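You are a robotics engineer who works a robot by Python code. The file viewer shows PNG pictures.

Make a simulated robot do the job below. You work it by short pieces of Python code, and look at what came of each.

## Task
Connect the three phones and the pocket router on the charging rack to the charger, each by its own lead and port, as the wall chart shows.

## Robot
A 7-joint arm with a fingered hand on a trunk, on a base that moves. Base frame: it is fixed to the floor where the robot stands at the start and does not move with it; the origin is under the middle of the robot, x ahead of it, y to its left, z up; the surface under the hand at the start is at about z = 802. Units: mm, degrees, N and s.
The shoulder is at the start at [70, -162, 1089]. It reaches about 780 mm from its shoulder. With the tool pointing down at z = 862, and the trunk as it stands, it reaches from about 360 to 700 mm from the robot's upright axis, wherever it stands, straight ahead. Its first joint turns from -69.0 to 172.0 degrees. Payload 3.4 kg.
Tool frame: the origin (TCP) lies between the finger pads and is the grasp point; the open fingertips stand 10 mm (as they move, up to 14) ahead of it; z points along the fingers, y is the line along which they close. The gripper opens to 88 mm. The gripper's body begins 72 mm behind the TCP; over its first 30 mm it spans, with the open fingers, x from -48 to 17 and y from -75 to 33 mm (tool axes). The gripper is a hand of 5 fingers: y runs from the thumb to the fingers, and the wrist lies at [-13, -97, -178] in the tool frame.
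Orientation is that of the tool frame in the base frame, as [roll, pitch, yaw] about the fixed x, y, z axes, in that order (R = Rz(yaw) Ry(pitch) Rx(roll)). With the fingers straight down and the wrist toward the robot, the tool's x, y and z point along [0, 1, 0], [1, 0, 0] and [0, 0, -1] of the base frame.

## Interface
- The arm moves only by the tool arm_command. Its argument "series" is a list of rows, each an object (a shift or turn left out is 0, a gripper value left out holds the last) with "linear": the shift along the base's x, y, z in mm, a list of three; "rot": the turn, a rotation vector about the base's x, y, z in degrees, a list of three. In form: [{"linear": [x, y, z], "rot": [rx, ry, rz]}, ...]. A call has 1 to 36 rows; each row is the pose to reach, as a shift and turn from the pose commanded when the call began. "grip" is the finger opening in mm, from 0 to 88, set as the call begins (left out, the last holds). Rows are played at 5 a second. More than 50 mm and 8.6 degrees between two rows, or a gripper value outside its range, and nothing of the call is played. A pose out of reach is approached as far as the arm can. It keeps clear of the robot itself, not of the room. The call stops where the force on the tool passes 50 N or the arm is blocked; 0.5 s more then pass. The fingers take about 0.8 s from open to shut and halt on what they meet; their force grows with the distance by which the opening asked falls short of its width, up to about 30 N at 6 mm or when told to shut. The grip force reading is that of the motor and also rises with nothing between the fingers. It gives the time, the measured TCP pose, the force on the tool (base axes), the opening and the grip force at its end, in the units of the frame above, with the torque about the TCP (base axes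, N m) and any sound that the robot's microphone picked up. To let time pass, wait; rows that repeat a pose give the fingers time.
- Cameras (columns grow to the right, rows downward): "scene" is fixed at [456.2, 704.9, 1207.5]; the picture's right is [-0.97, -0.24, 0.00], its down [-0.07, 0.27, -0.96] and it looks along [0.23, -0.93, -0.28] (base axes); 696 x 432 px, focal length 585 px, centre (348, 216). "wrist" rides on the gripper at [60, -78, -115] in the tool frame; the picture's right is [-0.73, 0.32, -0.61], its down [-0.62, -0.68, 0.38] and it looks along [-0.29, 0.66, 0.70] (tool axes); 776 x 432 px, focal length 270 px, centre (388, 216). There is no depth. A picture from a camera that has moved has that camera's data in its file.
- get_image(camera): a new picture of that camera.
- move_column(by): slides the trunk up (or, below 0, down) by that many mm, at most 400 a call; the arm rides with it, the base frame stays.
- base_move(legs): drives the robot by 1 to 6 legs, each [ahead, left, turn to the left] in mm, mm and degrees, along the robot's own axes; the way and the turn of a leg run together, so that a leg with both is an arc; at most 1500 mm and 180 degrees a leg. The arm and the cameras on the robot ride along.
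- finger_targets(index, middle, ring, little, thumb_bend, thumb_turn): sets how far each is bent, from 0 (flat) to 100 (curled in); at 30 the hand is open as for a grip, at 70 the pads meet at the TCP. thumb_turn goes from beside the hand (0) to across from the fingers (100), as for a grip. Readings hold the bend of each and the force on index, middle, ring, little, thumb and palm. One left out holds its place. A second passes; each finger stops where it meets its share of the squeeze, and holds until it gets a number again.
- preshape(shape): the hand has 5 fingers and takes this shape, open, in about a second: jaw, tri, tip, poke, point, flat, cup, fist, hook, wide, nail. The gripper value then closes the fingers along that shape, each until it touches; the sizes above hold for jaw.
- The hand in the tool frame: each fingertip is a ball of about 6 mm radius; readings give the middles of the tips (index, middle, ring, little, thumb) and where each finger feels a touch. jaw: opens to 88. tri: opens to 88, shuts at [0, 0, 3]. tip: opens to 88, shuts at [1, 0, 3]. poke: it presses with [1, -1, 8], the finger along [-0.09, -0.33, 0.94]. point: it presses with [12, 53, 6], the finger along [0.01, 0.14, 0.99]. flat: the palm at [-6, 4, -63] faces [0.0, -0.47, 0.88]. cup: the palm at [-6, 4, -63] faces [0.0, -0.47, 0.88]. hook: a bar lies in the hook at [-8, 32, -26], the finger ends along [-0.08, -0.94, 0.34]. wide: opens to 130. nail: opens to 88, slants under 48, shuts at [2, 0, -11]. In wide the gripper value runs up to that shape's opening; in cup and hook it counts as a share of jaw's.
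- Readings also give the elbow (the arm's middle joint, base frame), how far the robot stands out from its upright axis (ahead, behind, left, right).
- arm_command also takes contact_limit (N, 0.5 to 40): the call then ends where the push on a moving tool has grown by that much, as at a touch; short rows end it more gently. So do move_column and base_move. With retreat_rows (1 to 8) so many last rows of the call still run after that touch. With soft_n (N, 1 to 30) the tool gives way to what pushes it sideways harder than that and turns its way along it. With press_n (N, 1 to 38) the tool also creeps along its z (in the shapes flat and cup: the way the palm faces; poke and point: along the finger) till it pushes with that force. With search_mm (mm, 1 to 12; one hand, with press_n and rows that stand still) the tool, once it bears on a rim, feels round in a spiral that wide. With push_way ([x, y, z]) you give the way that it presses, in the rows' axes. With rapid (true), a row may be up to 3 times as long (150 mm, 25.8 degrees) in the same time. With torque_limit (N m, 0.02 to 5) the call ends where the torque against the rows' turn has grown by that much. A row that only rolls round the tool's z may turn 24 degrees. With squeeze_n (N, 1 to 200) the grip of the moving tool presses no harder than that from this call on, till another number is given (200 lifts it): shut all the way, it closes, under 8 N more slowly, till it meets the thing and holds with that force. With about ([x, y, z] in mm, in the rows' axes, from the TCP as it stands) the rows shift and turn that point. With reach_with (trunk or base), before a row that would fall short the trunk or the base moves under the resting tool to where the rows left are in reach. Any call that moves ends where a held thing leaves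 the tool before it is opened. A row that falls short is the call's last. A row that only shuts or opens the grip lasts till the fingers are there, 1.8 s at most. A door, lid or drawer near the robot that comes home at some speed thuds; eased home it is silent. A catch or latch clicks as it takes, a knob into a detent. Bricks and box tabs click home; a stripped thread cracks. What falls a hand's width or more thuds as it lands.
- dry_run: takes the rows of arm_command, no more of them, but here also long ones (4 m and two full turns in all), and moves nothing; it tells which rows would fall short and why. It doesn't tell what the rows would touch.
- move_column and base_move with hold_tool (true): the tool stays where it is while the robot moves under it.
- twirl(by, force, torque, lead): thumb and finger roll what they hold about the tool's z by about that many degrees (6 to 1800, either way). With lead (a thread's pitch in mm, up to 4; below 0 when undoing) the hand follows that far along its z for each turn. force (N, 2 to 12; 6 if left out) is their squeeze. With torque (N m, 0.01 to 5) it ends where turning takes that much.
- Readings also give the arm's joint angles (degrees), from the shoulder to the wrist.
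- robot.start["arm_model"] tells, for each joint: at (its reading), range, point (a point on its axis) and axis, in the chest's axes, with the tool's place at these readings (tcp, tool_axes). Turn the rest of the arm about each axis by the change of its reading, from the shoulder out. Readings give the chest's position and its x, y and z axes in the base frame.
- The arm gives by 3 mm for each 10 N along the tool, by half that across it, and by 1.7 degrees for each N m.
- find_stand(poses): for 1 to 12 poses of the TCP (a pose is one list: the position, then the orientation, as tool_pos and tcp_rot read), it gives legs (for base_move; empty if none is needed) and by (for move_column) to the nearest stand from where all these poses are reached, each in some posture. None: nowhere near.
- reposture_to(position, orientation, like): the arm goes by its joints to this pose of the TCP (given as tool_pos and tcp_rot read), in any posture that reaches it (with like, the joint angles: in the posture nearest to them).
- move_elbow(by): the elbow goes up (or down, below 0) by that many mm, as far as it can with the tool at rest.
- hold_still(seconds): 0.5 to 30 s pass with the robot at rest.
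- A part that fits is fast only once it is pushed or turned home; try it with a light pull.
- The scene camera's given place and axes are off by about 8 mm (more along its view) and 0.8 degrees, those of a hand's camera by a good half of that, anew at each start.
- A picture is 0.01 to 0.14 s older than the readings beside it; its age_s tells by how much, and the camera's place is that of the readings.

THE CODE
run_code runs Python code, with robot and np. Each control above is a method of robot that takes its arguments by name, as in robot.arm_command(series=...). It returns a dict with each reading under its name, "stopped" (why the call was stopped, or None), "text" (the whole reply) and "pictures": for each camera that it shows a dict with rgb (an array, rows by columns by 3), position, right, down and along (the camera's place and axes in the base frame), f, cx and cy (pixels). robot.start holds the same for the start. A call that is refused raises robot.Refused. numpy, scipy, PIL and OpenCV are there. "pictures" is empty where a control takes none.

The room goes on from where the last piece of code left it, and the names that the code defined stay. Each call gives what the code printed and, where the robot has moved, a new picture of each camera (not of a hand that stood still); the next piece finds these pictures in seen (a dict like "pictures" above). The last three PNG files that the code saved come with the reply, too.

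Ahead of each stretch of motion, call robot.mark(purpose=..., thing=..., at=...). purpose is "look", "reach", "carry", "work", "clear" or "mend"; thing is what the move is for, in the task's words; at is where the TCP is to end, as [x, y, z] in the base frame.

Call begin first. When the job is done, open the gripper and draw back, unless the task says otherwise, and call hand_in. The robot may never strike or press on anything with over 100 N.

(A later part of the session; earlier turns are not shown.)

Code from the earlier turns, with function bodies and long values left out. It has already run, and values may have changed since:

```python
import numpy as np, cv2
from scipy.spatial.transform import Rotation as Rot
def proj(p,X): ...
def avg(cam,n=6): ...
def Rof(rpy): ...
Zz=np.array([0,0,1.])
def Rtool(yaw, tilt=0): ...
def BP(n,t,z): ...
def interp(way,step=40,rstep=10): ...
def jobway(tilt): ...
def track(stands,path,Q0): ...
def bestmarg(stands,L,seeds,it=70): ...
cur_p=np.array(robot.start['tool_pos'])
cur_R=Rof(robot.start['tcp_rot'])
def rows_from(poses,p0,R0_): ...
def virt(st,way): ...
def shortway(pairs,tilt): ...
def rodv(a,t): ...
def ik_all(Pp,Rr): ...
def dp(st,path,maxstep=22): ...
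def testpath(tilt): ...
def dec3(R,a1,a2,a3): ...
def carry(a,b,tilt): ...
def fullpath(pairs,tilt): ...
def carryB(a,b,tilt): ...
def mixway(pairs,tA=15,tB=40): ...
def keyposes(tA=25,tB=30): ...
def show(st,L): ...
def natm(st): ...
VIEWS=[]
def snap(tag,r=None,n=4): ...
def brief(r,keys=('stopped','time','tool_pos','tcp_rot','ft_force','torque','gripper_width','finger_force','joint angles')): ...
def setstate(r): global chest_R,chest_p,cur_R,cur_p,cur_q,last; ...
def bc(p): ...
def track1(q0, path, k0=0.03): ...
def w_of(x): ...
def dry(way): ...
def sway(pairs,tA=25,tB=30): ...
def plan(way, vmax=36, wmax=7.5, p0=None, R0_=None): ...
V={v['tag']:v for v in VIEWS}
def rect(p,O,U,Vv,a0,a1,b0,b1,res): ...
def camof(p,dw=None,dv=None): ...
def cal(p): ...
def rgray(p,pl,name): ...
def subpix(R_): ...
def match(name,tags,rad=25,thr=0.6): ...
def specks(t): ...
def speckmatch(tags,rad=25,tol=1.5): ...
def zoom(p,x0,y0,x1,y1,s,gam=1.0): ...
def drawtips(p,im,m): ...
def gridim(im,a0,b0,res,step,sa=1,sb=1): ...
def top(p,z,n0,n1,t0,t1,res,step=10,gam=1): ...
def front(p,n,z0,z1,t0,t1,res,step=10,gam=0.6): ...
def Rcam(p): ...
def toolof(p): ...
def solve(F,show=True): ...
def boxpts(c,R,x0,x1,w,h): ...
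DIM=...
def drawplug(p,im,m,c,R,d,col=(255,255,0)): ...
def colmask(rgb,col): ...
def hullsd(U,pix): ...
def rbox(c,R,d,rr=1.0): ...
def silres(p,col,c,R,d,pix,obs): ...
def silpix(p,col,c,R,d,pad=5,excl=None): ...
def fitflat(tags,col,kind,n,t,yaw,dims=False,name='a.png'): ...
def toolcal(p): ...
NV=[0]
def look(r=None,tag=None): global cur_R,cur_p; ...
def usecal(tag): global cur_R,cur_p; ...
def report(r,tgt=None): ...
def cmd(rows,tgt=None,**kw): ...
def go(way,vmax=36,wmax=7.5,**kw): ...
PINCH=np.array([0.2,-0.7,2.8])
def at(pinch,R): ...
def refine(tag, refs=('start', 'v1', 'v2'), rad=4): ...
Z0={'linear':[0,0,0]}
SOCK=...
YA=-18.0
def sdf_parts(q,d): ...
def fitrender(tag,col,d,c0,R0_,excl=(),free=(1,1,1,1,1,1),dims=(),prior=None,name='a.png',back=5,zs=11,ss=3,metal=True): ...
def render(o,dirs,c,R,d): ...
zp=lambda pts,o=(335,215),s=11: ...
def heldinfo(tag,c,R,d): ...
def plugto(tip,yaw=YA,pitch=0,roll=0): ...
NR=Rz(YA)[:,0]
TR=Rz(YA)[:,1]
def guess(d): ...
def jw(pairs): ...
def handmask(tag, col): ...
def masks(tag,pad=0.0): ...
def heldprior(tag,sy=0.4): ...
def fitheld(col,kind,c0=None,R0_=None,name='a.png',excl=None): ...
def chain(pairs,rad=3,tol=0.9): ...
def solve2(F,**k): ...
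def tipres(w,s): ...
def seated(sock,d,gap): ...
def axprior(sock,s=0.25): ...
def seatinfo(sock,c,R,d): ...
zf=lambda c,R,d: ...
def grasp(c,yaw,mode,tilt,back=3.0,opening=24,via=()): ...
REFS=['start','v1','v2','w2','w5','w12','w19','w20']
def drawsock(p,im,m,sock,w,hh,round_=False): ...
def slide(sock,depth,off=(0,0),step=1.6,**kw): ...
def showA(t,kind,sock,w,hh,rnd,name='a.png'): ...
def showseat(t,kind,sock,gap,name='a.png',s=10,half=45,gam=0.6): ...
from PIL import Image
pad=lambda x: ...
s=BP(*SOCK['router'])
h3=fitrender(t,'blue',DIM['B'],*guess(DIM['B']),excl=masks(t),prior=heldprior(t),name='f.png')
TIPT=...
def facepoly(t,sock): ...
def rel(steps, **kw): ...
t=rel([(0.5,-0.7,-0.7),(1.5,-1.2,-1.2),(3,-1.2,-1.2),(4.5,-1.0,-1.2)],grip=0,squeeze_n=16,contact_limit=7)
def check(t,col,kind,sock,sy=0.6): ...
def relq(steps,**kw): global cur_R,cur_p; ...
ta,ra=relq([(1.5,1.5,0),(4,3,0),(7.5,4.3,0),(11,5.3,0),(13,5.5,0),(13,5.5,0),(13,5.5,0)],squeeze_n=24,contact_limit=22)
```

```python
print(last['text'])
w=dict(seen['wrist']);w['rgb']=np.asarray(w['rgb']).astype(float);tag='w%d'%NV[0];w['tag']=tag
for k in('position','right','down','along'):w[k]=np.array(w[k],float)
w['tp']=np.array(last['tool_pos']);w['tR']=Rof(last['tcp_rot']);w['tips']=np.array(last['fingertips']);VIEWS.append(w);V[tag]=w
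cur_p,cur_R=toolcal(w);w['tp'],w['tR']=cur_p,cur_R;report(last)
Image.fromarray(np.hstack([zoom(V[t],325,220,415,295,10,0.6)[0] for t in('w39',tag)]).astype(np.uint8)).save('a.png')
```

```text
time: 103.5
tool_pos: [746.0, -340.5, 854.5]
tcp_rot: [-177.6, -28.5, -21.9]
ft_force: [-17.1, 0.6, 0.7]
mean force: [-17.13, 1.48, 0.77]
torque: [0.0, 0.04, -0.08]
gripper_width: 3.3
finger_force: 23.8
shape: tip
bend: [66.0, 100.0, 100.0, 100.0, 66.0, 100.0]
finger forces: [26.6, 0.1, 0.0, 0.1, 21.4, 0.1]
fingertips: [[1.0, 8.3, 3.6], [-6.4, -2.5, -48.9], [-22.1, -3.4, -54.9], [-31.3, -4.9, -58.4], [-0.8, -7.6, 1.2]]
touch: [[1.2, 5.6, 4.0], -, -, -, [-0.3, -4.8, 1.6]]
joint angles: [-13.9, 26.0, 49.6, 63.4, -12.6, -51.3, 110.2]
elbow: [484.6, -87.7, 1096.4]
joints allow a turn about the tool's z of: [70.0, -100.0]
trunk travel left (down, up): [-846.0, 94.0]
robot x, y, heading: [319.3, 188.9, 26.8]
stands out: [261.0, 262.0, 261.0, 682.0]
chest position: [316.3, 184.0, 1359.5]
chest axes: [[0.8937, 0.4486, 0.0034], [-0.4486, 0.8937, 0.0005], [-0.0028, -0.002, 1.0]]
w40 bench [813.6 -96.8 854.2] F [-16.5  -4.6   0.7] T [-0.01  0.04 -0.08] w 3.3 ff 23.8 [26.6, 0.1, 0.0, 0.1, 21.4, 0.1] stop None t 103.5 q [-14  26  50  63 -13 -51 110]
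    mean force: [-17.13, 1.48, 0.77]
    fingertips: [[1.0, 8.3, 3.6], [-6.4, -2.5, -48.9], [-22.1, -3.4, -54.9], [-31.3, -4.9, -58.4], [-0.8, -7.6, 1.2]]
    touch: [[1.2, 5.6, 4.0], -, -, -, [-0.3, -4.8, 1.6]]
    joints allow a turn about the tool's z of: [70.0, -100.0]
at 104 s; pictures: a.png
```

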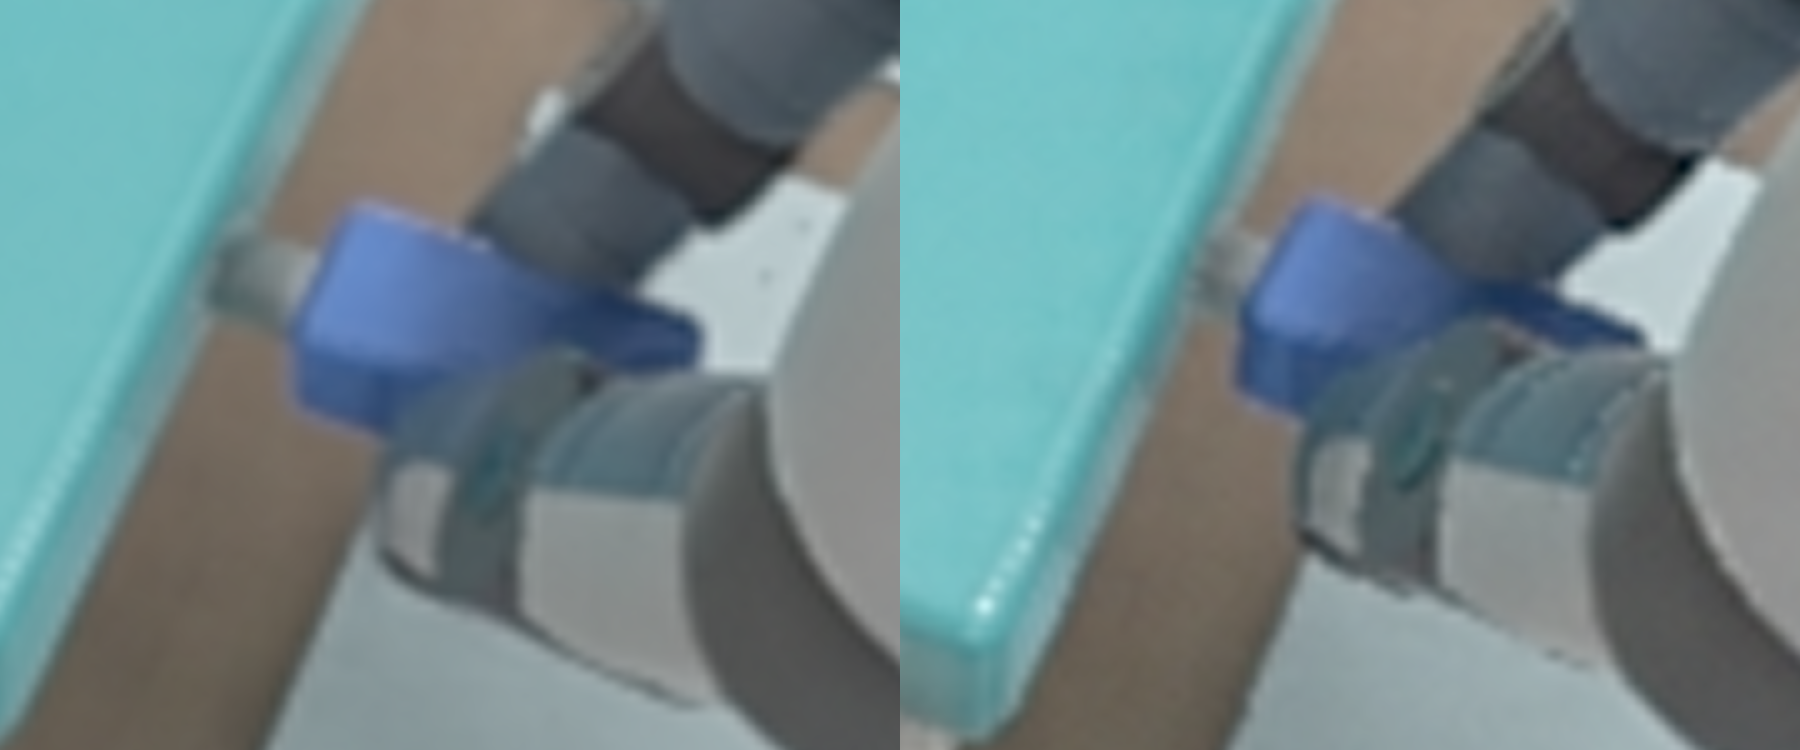

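```python
t='w40';refine(t,tuple(REFS));usecal(t);print(bc(cur_p))
def check(t,col,kind,sock,gap=3,sy=1.0,zw=0.4):
    d=dict(DIM[kind]);cg,Rg_=guess(d);c0,R0,_=seated(sock,d,gap);tp,tR=toolcal(V[t])
    zrel=(cur_p+cur_R@PINCH-cg)@Rg_[:,2]
    pr=lambda c,R,d:np.r_[axprior(sock,0.4)(c,R,d),heldprior(t,sy)(c,R,d),((tp+tR@PINCH-c)@R[:,2]-zrel)/zw]
    h=fitrender(t,col,d,c0,R0,excl=masks(t)+[facepoly(t,sock)],prior=pr,name='f.png',zs=7)
    seatinfo(sock,*h);heldinfo(t,*h);print('tips',V[t]['tips'][[0,4]].round(1).tolist());return h
h5=check(t,'blue','B','router')
showseat(t,'B','router',3.0,name='a.png')
```

```text
w40 133 specks [0.69 1.01 1.26] [ 0.01 -0.01  0.02]
[814.33 -95.75 855.46]
w40 fit [ 0.11  0.77 -0.16 -1.88  1.44 -3.9 ] sd [0.1  0.21 0.28 1.32 1.06 1.  ] cost 633 493
router gap 2.92 front [827.9 -97.8 850.5] roll,pitch,yaw [-1.9  1.4 -3.9]
finger balls in plug axes [ 1.2 -7.1  1.5] [-1.9  8.6  3.8]
roll,pitch(+nose down),yaw vs rack [-1.9  1.4 -3.9] tip [836.2 -98.5 850.3]
tips [[1.0, 8.3, 3.6], [-0.8, -7.6, 1.2]]
at 104 s; pictures: f.png, a.png
```

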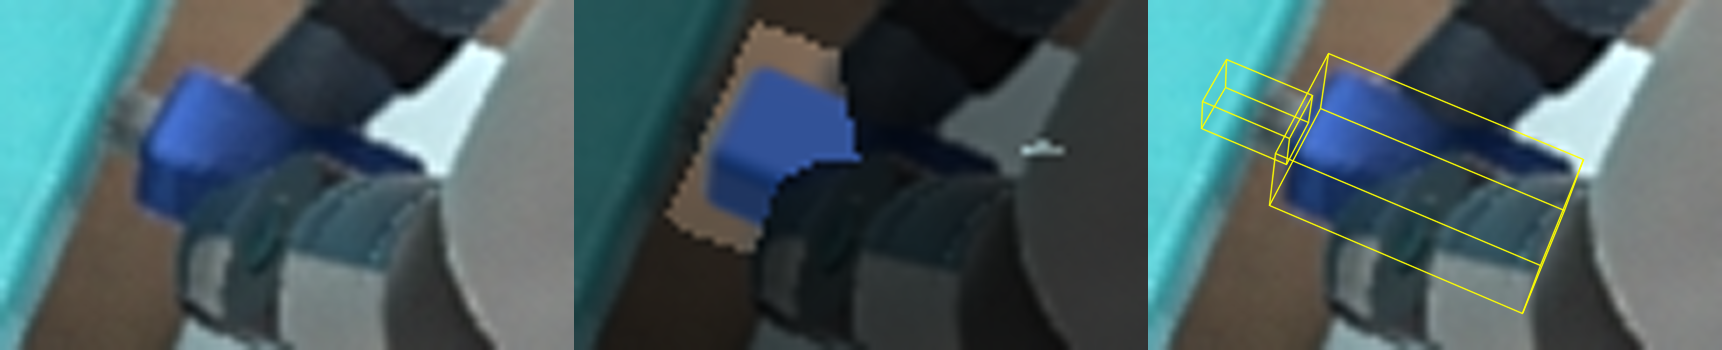

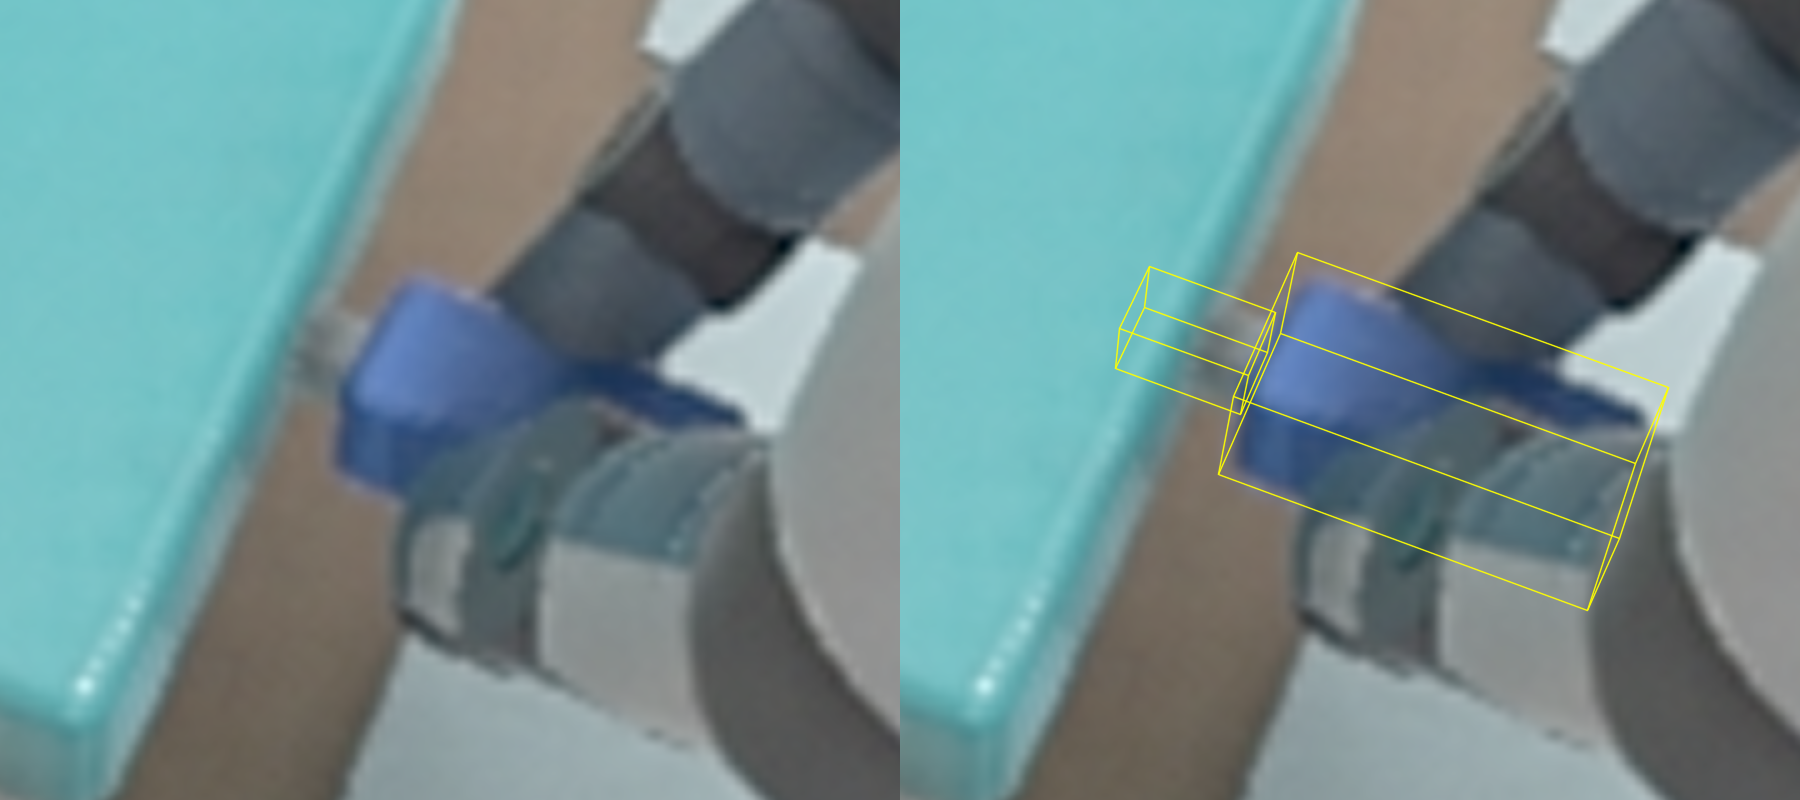

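```python
def relq(steps,**kw):
    global cur_p,cur_R
    rows=[{'linear':[float(x) for x in a*NR+b*TR+c*Zz]} for a,b,c in steps]
    r=robot.arm_command(series=rows,**kw);setstate(r)
    NV[0]+=1;tag='w%d'%NV[0];w=snap(tag,r,1);V[tag]=w
    cur_p,cur_R=toolcal(w);w['tp'],w['tR']=cur_p,cur_R;report(r);return tag,r
ta,ra=relq([(0.7,-1.2,0),(2,-2.2,0),(3.5,-2.6,0),(3.5,-2.6,0),(3.5,-2.6,0)],contact_limit=10)
refine(ta,tuple(REFS));usecal(ta);print(bc(cur_p));h5=check(ta,'blue','B','router',gap=2)
Image.fromarray(np.hstack([zoom(V[t],325,220,415,295,10,0.6)[0] for t in('w40',ta)]).astype(np.uint8)).save('a.png')
```

```text
w41 bench [818.3 -99.6 854.6] F [-14.6  -2.6   0.4] T [-0.02  0.05 -0.03] w 2.9 ff 24.0 [24.8, 0.0, 0.1, 0.1, 22.3, 0.1] stop None t 104.7 q [-14  27  50  62 -12 -51 110]
    mean force: [-14.43, 1.89, 0.11]
    fingertips: [[1.0, 8.3, 3.6], [-6.4, -2.5, -48.9], [-22.1, -3.4, -54.9], [-31.3, -4.9, -58.4], [-0.8, -7.6, 1.2]]
    touch: [[0.8, 6.7, 3.8], -, -, -, [-1.0, -5.2, 0.3]]
    joints allow a turn about the tool's z of: [70.0, -100.0]
    heard: snap
w41 121 specks [0.32 2.28 0.33] [ 0.07 -0.03 -0.03]
[818.55 -97.15 854.86]
w41 fit [  1.89  -0.86  -2.96   5.9  -17.24   2.95] sd [0.22 0.27 0.34 1.55 1.83 1.38] cost 265 294
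router gap 0.67 front [830.1 -98.2 851.6] roll,pitch,yaw [  5.6 -17.4   2.1]
finger balls in plug axes [ 3.  -6.6  3.8] [2.2 9.6 4.4]
roll,pitch(+nose down),yaw vs rack [  5.6 -17.4   2.1] tip [838. -98. 854.]
tips [[1.0, 8.3, 3.6], [-0.8, -7.6, 1.2]]
at 105 s; pictures: scene, wrist, f.png, a.png
```

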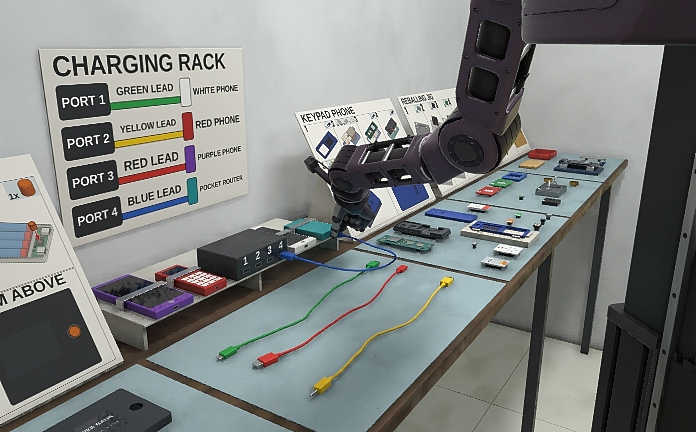

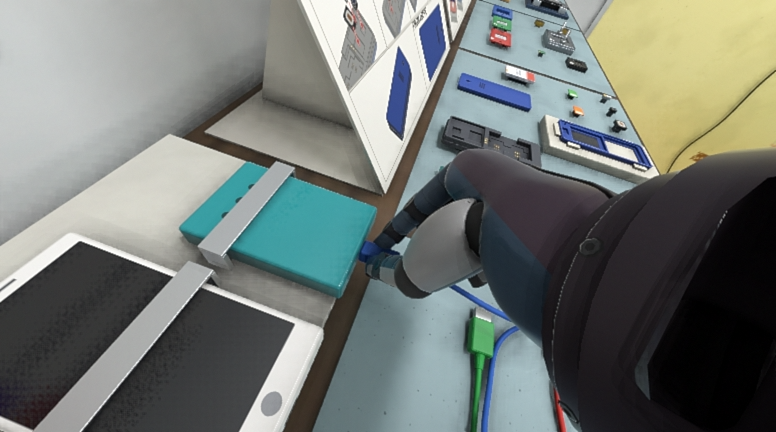

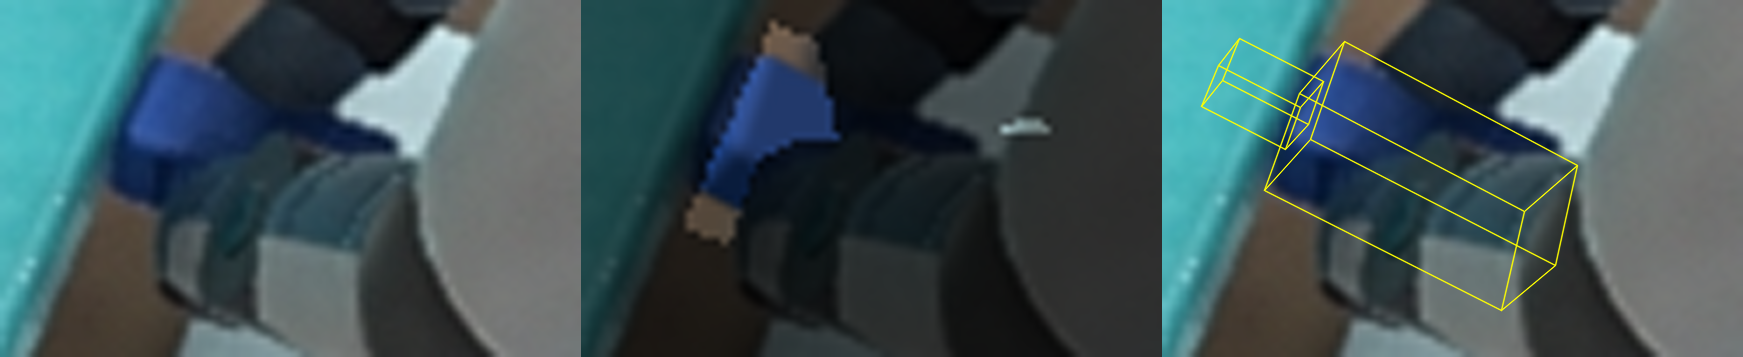

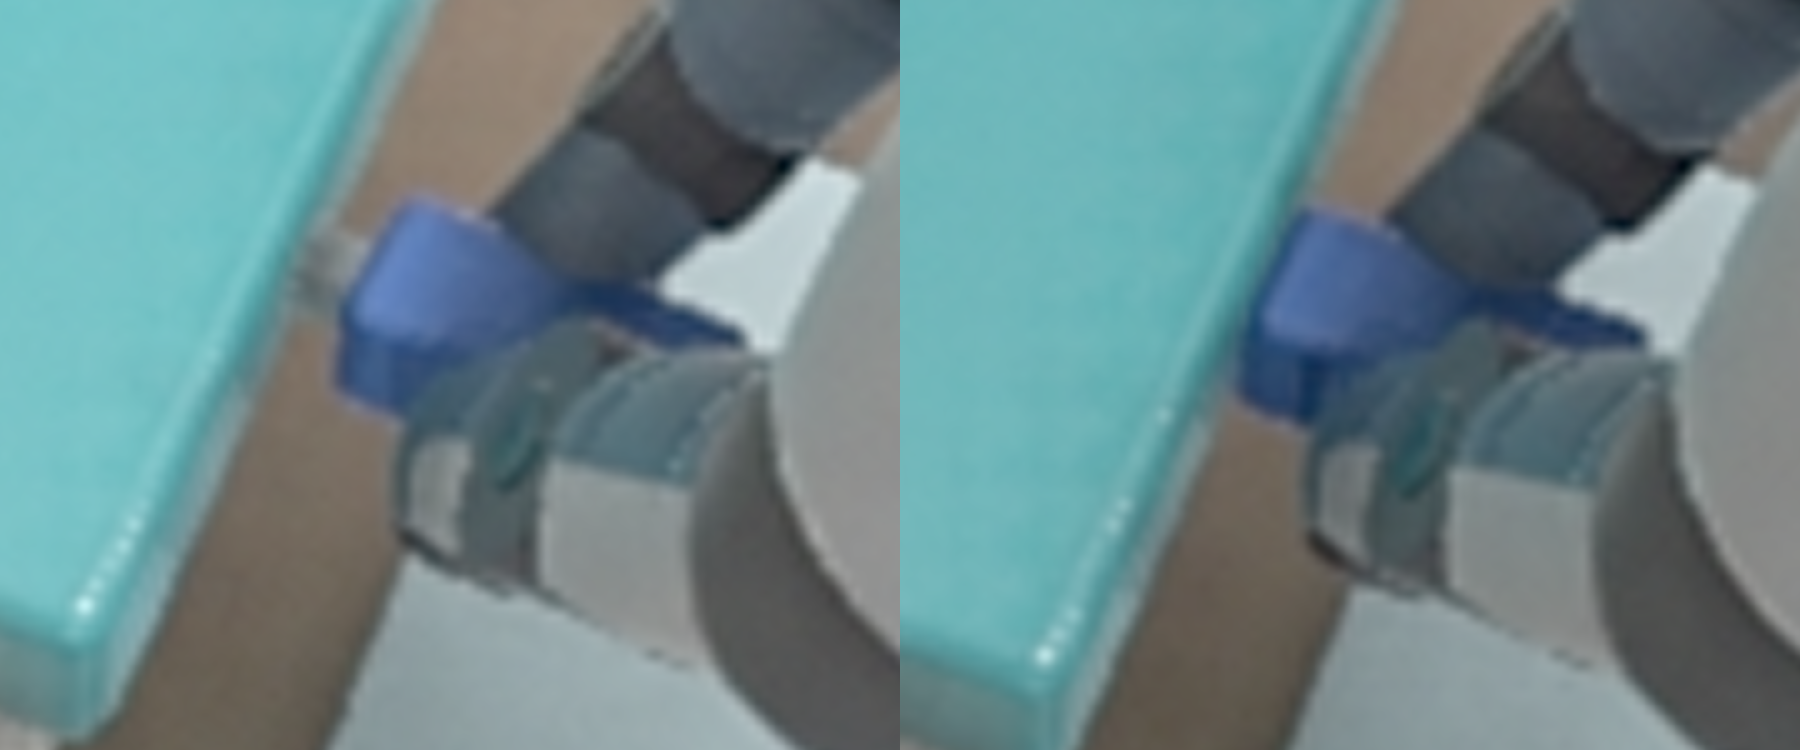

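```python
ta,ra=relq([(-3,-0.5,0),(-6,-1,0),(-8,-1.2,0),(-8,-1.2,0),(-8,-1.2,0)])
refine(ta,tuple(REFS));usecal(ta);print(bc(cur_p))
Image.fromarray(np.hstack([zoom(V[t],325,220,415,295,10,0.6)[0] for t in('w41',ta)]).astype(np.uint8)).save('a.png')
```

```text
w42 bench [815.3 -97.7 853.3] F [-5.4 -2.1 -2. ] T [-0.04 -0.03 -0.01] w 2.9 ff 24.3 [23.6, 0.0, 0.1, 0.0, 21.1, 0.0] stop None t 105.8 q [-14  26  50  64 -12 -50 110]
    mean force: [-5.81, -0.52, -1.92]
    fingertips: [[1.0, 8.3, 3.6], [-6.4, -2.5, -48.9], [-22.1, -3.4, -54.9], [-31.3, -4.9, -58.4], [1.2, -8.6, 0.2]]
    touch: [[0.9, 6.9, 3.9], -, -, -, [1.0, -5.5, 2.3]]
    joints allow a turn about the tool's z of: [70.0, -100.0]
w42 122 specks [0.91 0.56 1.32] [ 0.02 -0.03  0.13]
[816.48 -97.09 854.56]
at 106 s; pictures: scene, wrist, a.png
```

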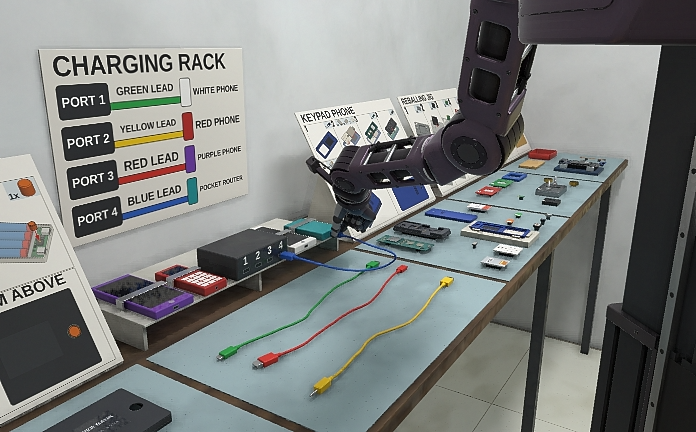

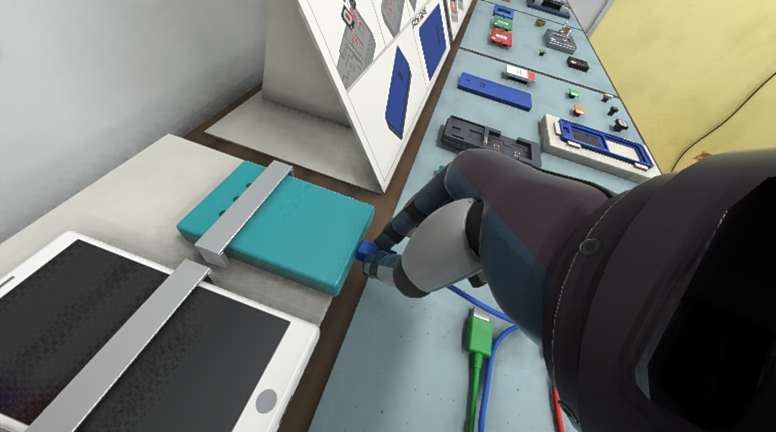

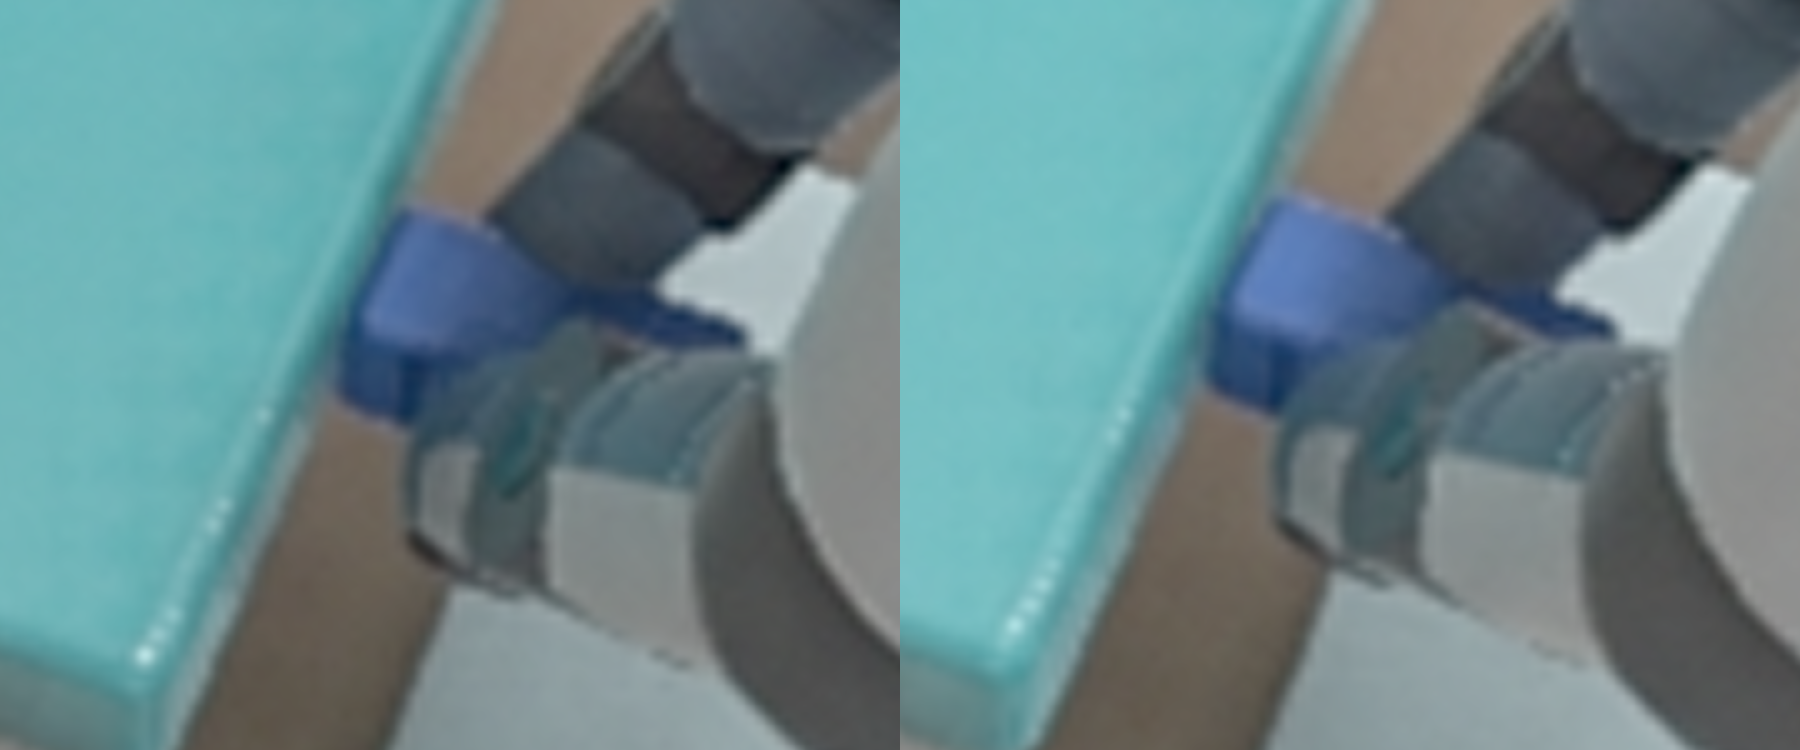

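```python
ta,ra=relq([(-2.5,-0.6,-0.5),(-5,-1.2,-0.8),(-6.5,-1.4,-0.8),(-6.5,-1.4,-0.8)])
refine(ta,tuple(REFS));usecal(ta);print(bc(cur_p))
Image.fromarray(np.hstack([zoom(V[t],325,220,415,295,10,0.6)[0] for t in('w42',ta)]).astype(np.uint8)).save('a.png')
```

```text
w43 bench [812.3 -97.8 854.2] F [ 2.4  0.1 -1.4] T [-0.06 -0.05  0.09] w 3.4 ff 24.0 [21.9, 0.0, 0.0, 0.0, 22.1, 0.1] stop None t 106.7 q [-15  25  50  65 -12 -50 110]
    fingertips: [[0.8, 7.7, 4.1], [-6.4, -2.5, -48.9], [-22.1, -3.4, -54.9], [-31.3, -4.9, -58.4], [3.2, -8.9, 2.2]]
    touch: [[1.1, 5.4, 3.0], -, -, -, [4.2, -6.1, 2.0]]
    joints allow a turn about the tool's z of: [70.0, -100.0]
w43 124 specks [1.65 0.86 0.04] [-0.   -0.06  0.08]
[814.22 -96.92 854.26]
at 107 s; pictures: scene, wrist, a.png
```

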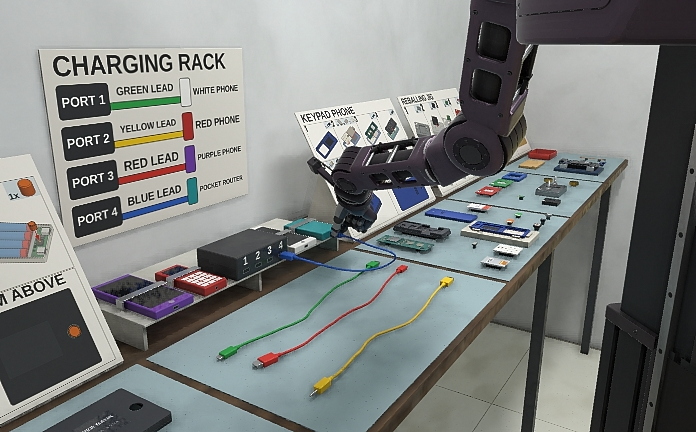

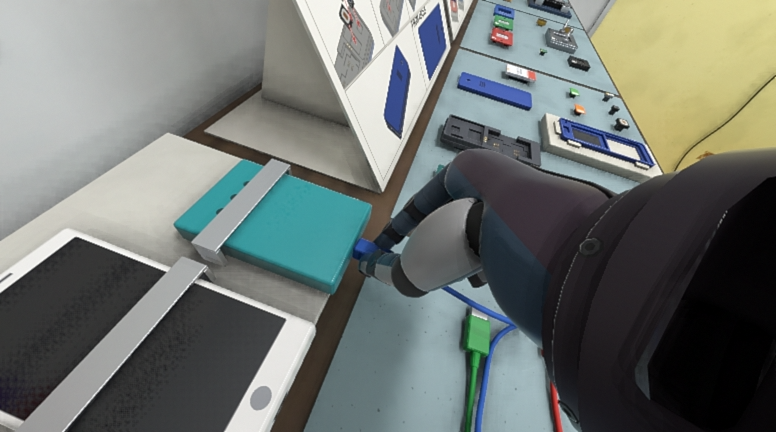

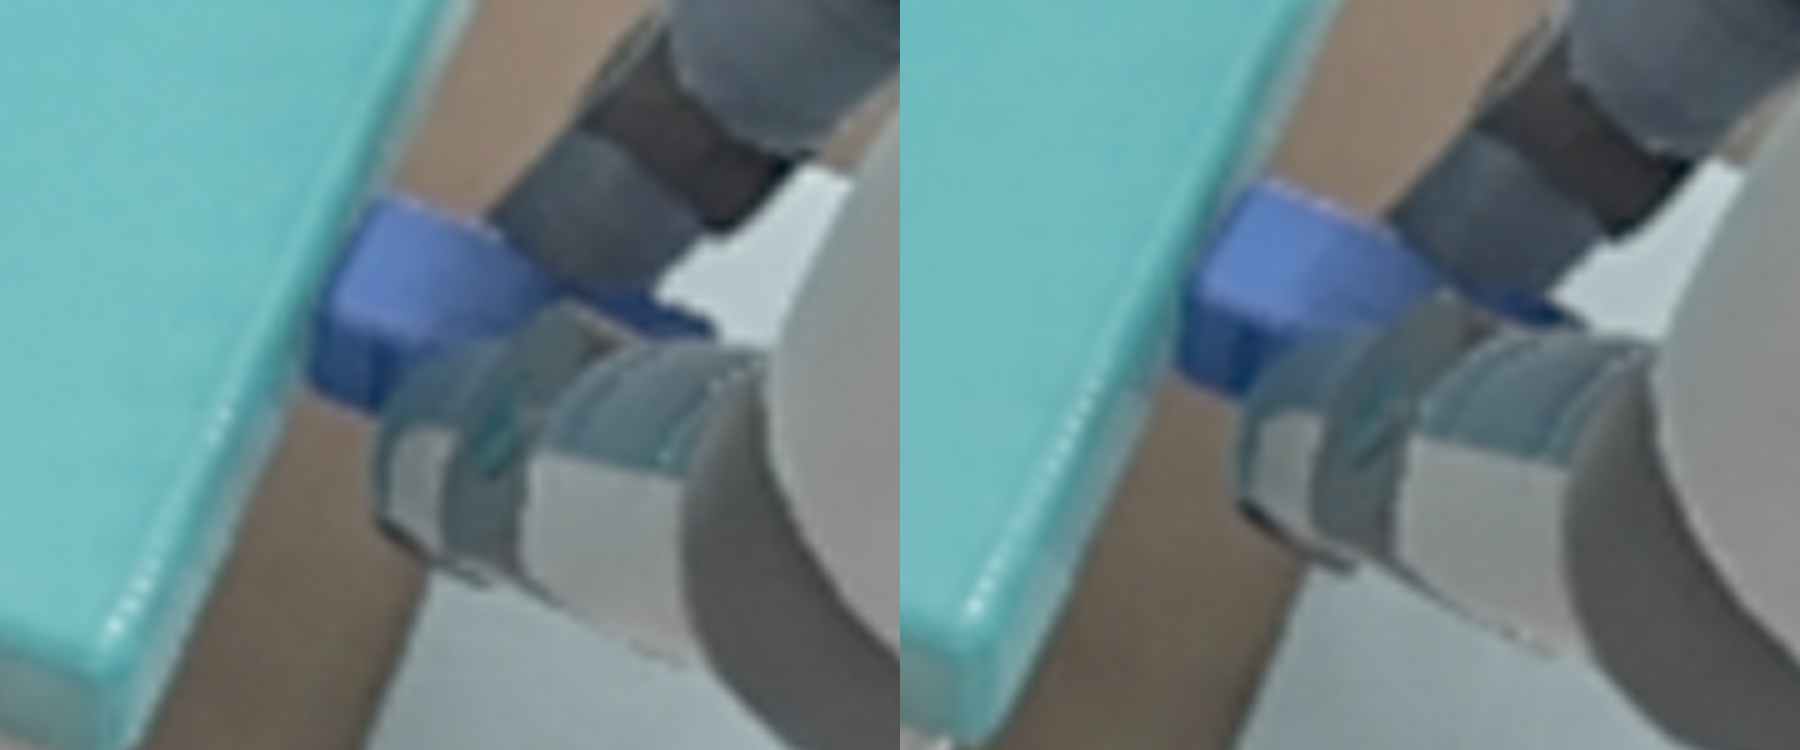

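```python
ims=[]
V['sc']=avg('scene',16);V['sc']['tag']='sc'
for t in ['w19','w20','w21','w23','sc']:
    p=V[t];hs=seated('p4',DIM['A'],0.0);u=proj(cal(p),hs[0]+6*NR).round();d_=np.linalg.norm(cal(p)['position']-hs[0]);print(t,u,round(d_),bc(cal(p)['position']).round())
    half=int(round(30*p['f']/((hs[0]-cal(p)['position'])@cal(p)['along'])*0.8));half=max(half,16)
    try:
        im,m=zoom(p,u[0]-half,u[1]-half,u[0]+half,u[1]+half,max(1,int(round(190/half))),0.55);i0=im.copy();drawplug(p,im,m,*hs)
        ims.append(np.vstack([cv2.resize(i0,(370,370)),cv2.resize(im,(370,370))]))
    except Exception as e: print(e)
Image.fromarray(np.hstack(ims).astype(np.uint8)).save('a.png')
```

```text
w19 [344. 273.] 205 [678. -28. 977.]
w20 [552. 152.] 343 [733. 363. 990.]
w21 [589. 131.] 337 [744. 371. 956.]
w23 [595. 127.] 336 [742. 372. 950.]
sc [284. 255.] 1018 [ 227.  807. 1209.]
at 107 s; pictures: a.png
```

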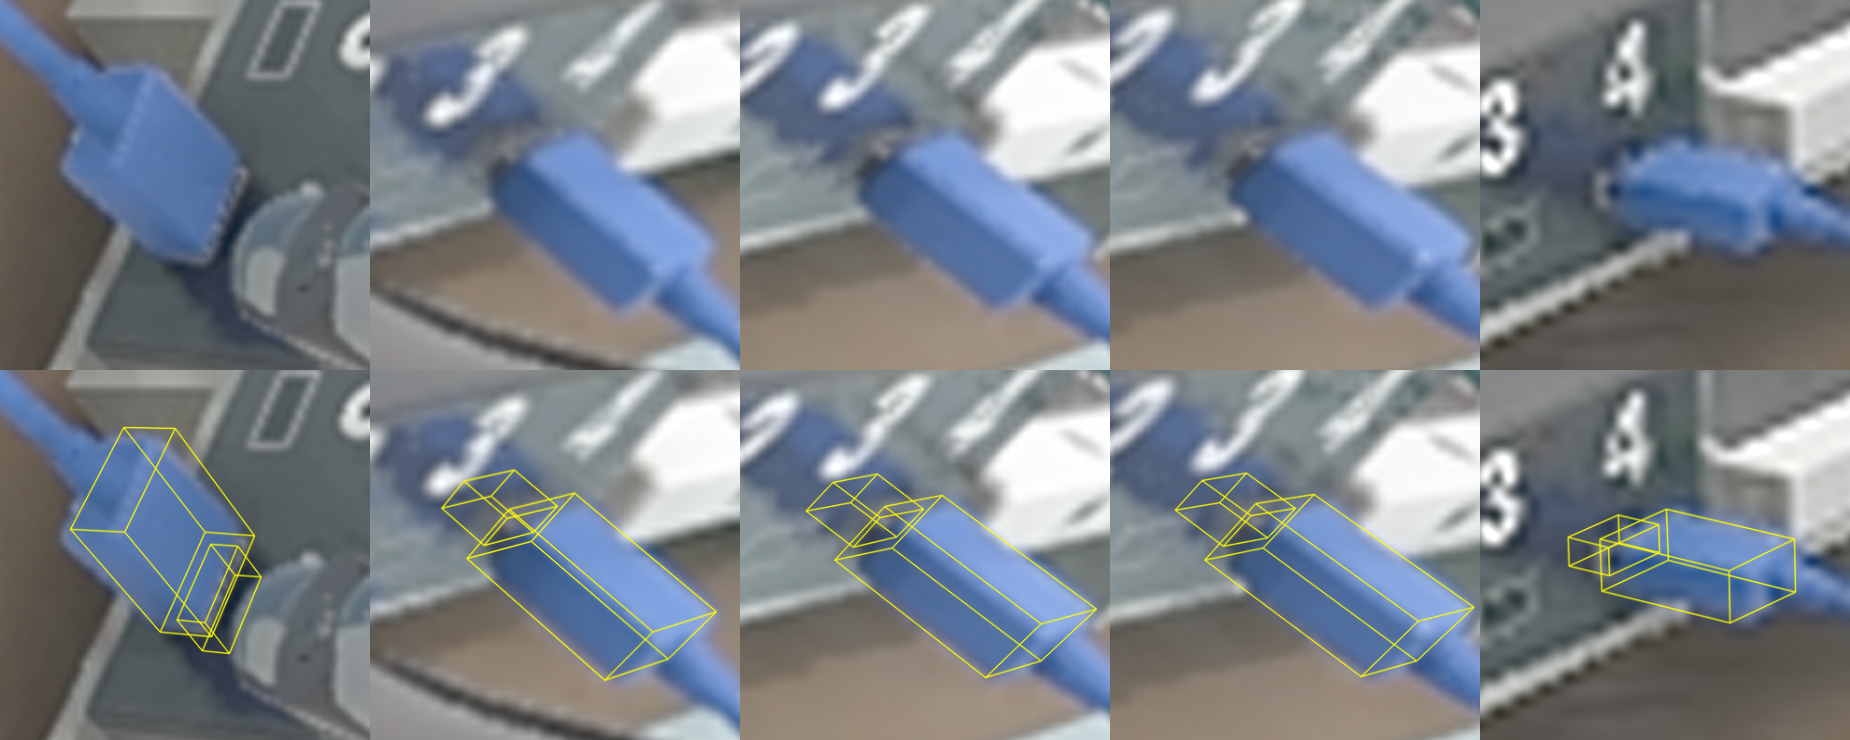

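```python
pin=cur_p+cur_R@PINCH;Rg=Rtool(YA,28)
up=at(pin+17*Zz-5*NR+1*TR,Rg)
robot.mark(purpose='clear',thing='blue lead, barrel plug',at=[float(x) for x in up[0]])
r=cmd([Z0]+plan([up],vmax=10),up,grip=30)
t=VIEWS[-1]['tag'];refine(t,tuple(REFS));usecal(t);tclr=t
g=BP(812.5,58.5,856.6)
robot.mark(purpose='mend',thing='blue lead, USB-A plug in port 4',at=[float(x) for x in at(g,Rg)[0]])
r=go([at(BP(807,-50,878),Rg),at(BP(809,48,878),Rg),at(BP(811,58.3,869),Rg),at(g,Rg)],vmax=30)
t=VIEWS[-1]['tag'];refine(t,tuple(REFS));usecal(t);print(bc(cur_p+cur_R@PINCH))
showseat(tclr,'B','router',0.0,name='b.png')
showseat(t,'A','p4',2.0,name='a.png')
```

```text
w44 err [-1.9 -0.2  1.1] [0.3 0.  0. ] bench [807.4 -96.  872.4] F [ 0.3  0.9 -0.5] T [ 0.01 -0.01 -0.01] w 32.4 ff 0.1 [0.1, 0.0, 0.0, 0.0, 0.1, 0.0] stop None t 109.0 q [-18  24  50  72 -11 -54 107]
    fingertips: [[0.3, 21.7, 2.7], [-7.5, -2.3, -40.2], [-20.7, -5.6, -45.3], [-29.4, -7.5, -52.2], [-0.2, -22.5, 2.3]]
    joints allow a turn about the tool's z of: [90.0, -120.0]
w44 140 specks [ 0.28 -0.02  0.17] [-0.04  0.02 -0.03]
w45 err [-0.1  0.4 -0.2] [-0.3  0.3 -0.1] bench [810.9  58.2 858.8] F [-0.5  0.4 -0.1] T [ 0.02 -0.    0.  ] w 32.4 ff 0.0 [0.0, 0.0, 0.1, 0.1, 0.0, 0.1] stop None t 111.1 q [ -7  12  38  82 -30 -68 116]
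    fingertips: [[0.3, 21.7, 2.7], [-7.5, -2.3, -40.2], [-20.7, -5.6, -45.3], [-29.4, -7.5, -52.2], [-0.2, -22.5, 2.3]]
    joints allow a turn about the tool's z of: [150.0, -360.0]
w45 85 specks [0.66 0.11 0.17] [-0.   -0.01  0.07]
[813.21  59.03 856.59]
at 111 s; pictures: scene, wrist, b.png, a.png
```

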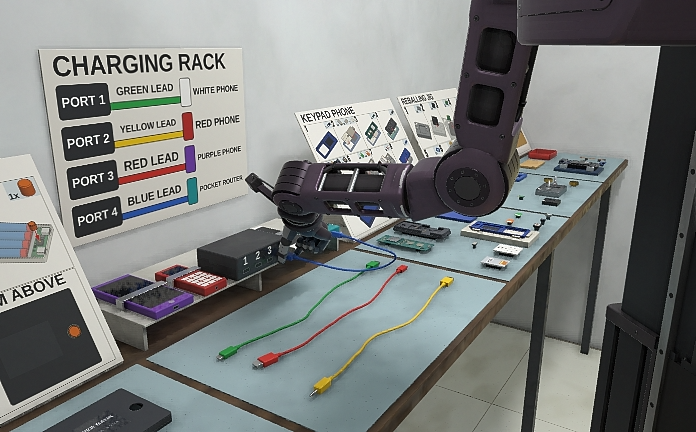

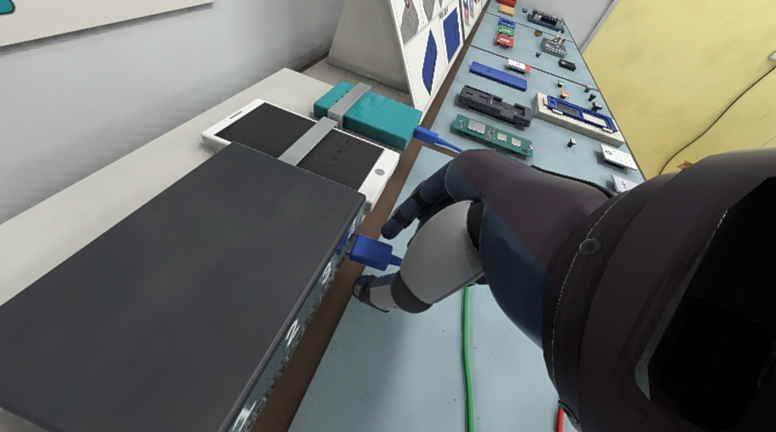

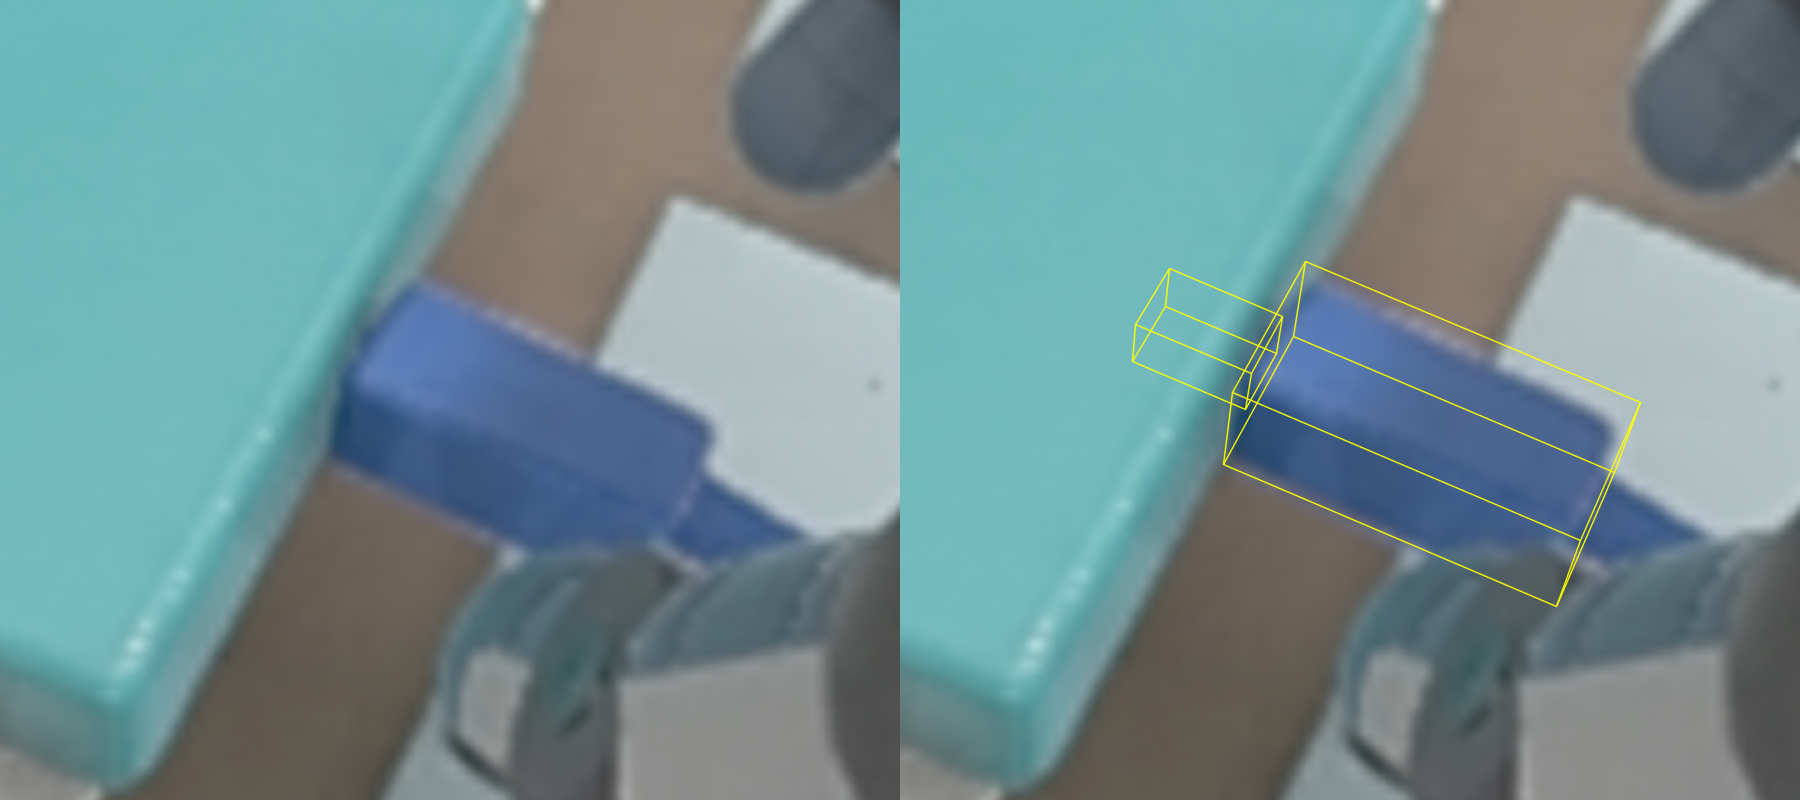

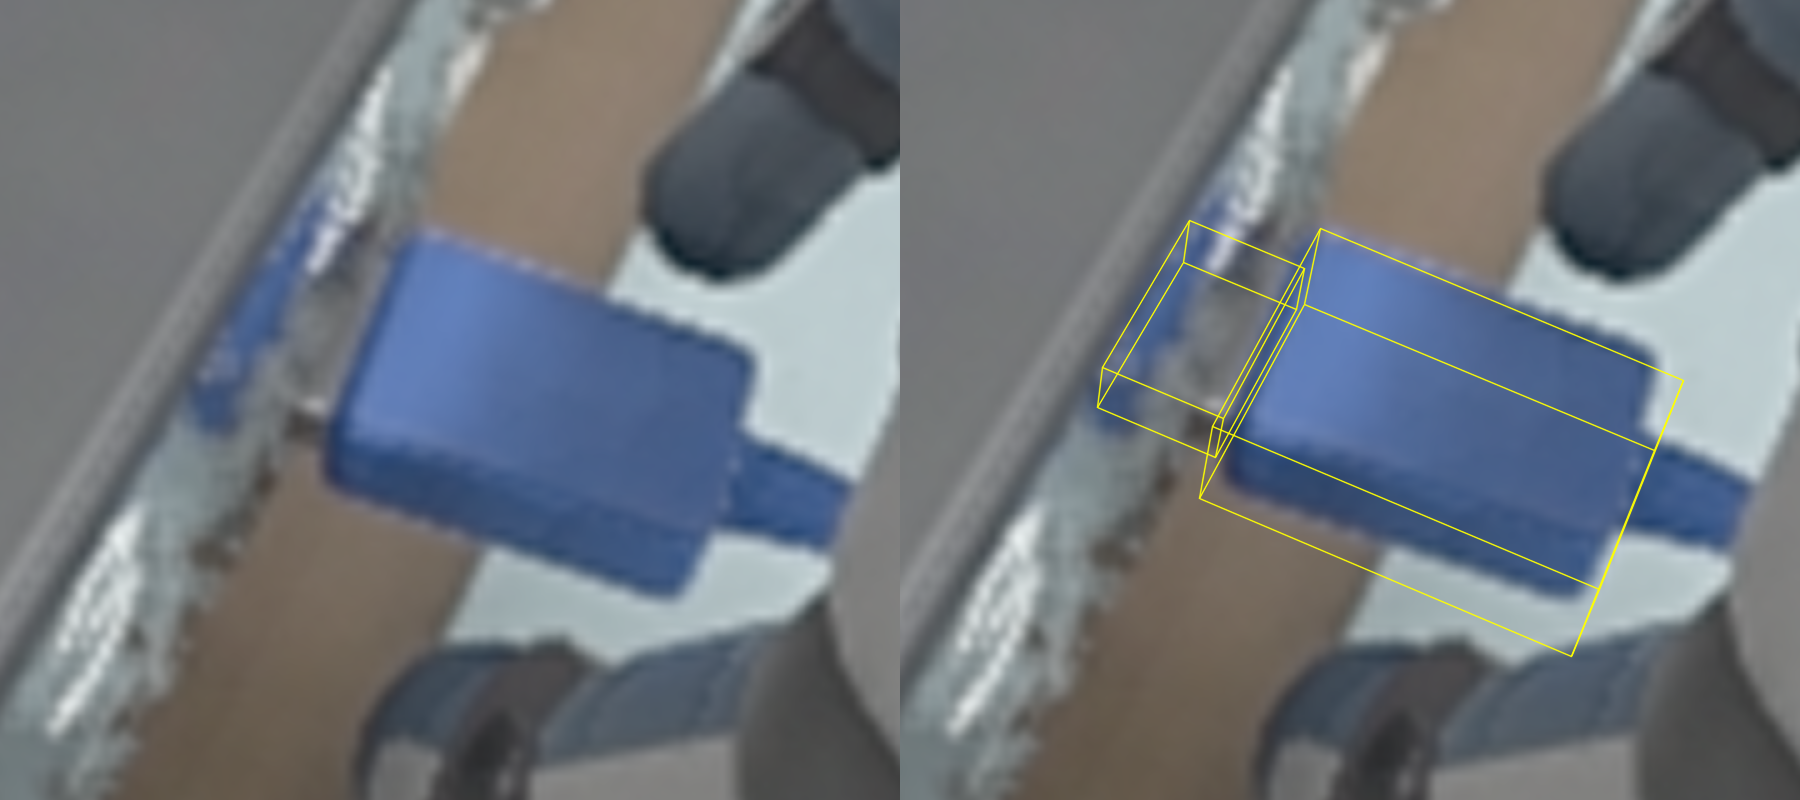

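```python
t='w45';c0,R0,_=seated('p4',DIM['A'],2.3)
hA=fitrender(t,'blue',DIM['A'],c0,R0,excl=[facepoly(t,'p4')]+masks(t),prior=axprior('p4',0.3),name='f.png',zs=7)
seatinfo('p4',*hA);_=heldinfo(t,*hA)
```

```text
w45 fit [ 1.42 -2.12 -0.94 -3.06 -3.02  6.31] sd [0.02 0.1  0.15 0.68 0.46 0.27] cost 2444 1885
p4 gap 0.97 front [830.6  58.1 855.3] roll,pitch,yaw [-3.2 -2.8  6.4]
finger balls in plug axes [ -7.5 -19.6   1.5] [-3.2 24.3  3.6]
roll,pitch(+nose down),yaw vs rack [-3.2 -2.8  6.4] tip [838.4  59.  855.7]
at 111 s; pictures: f.png
```

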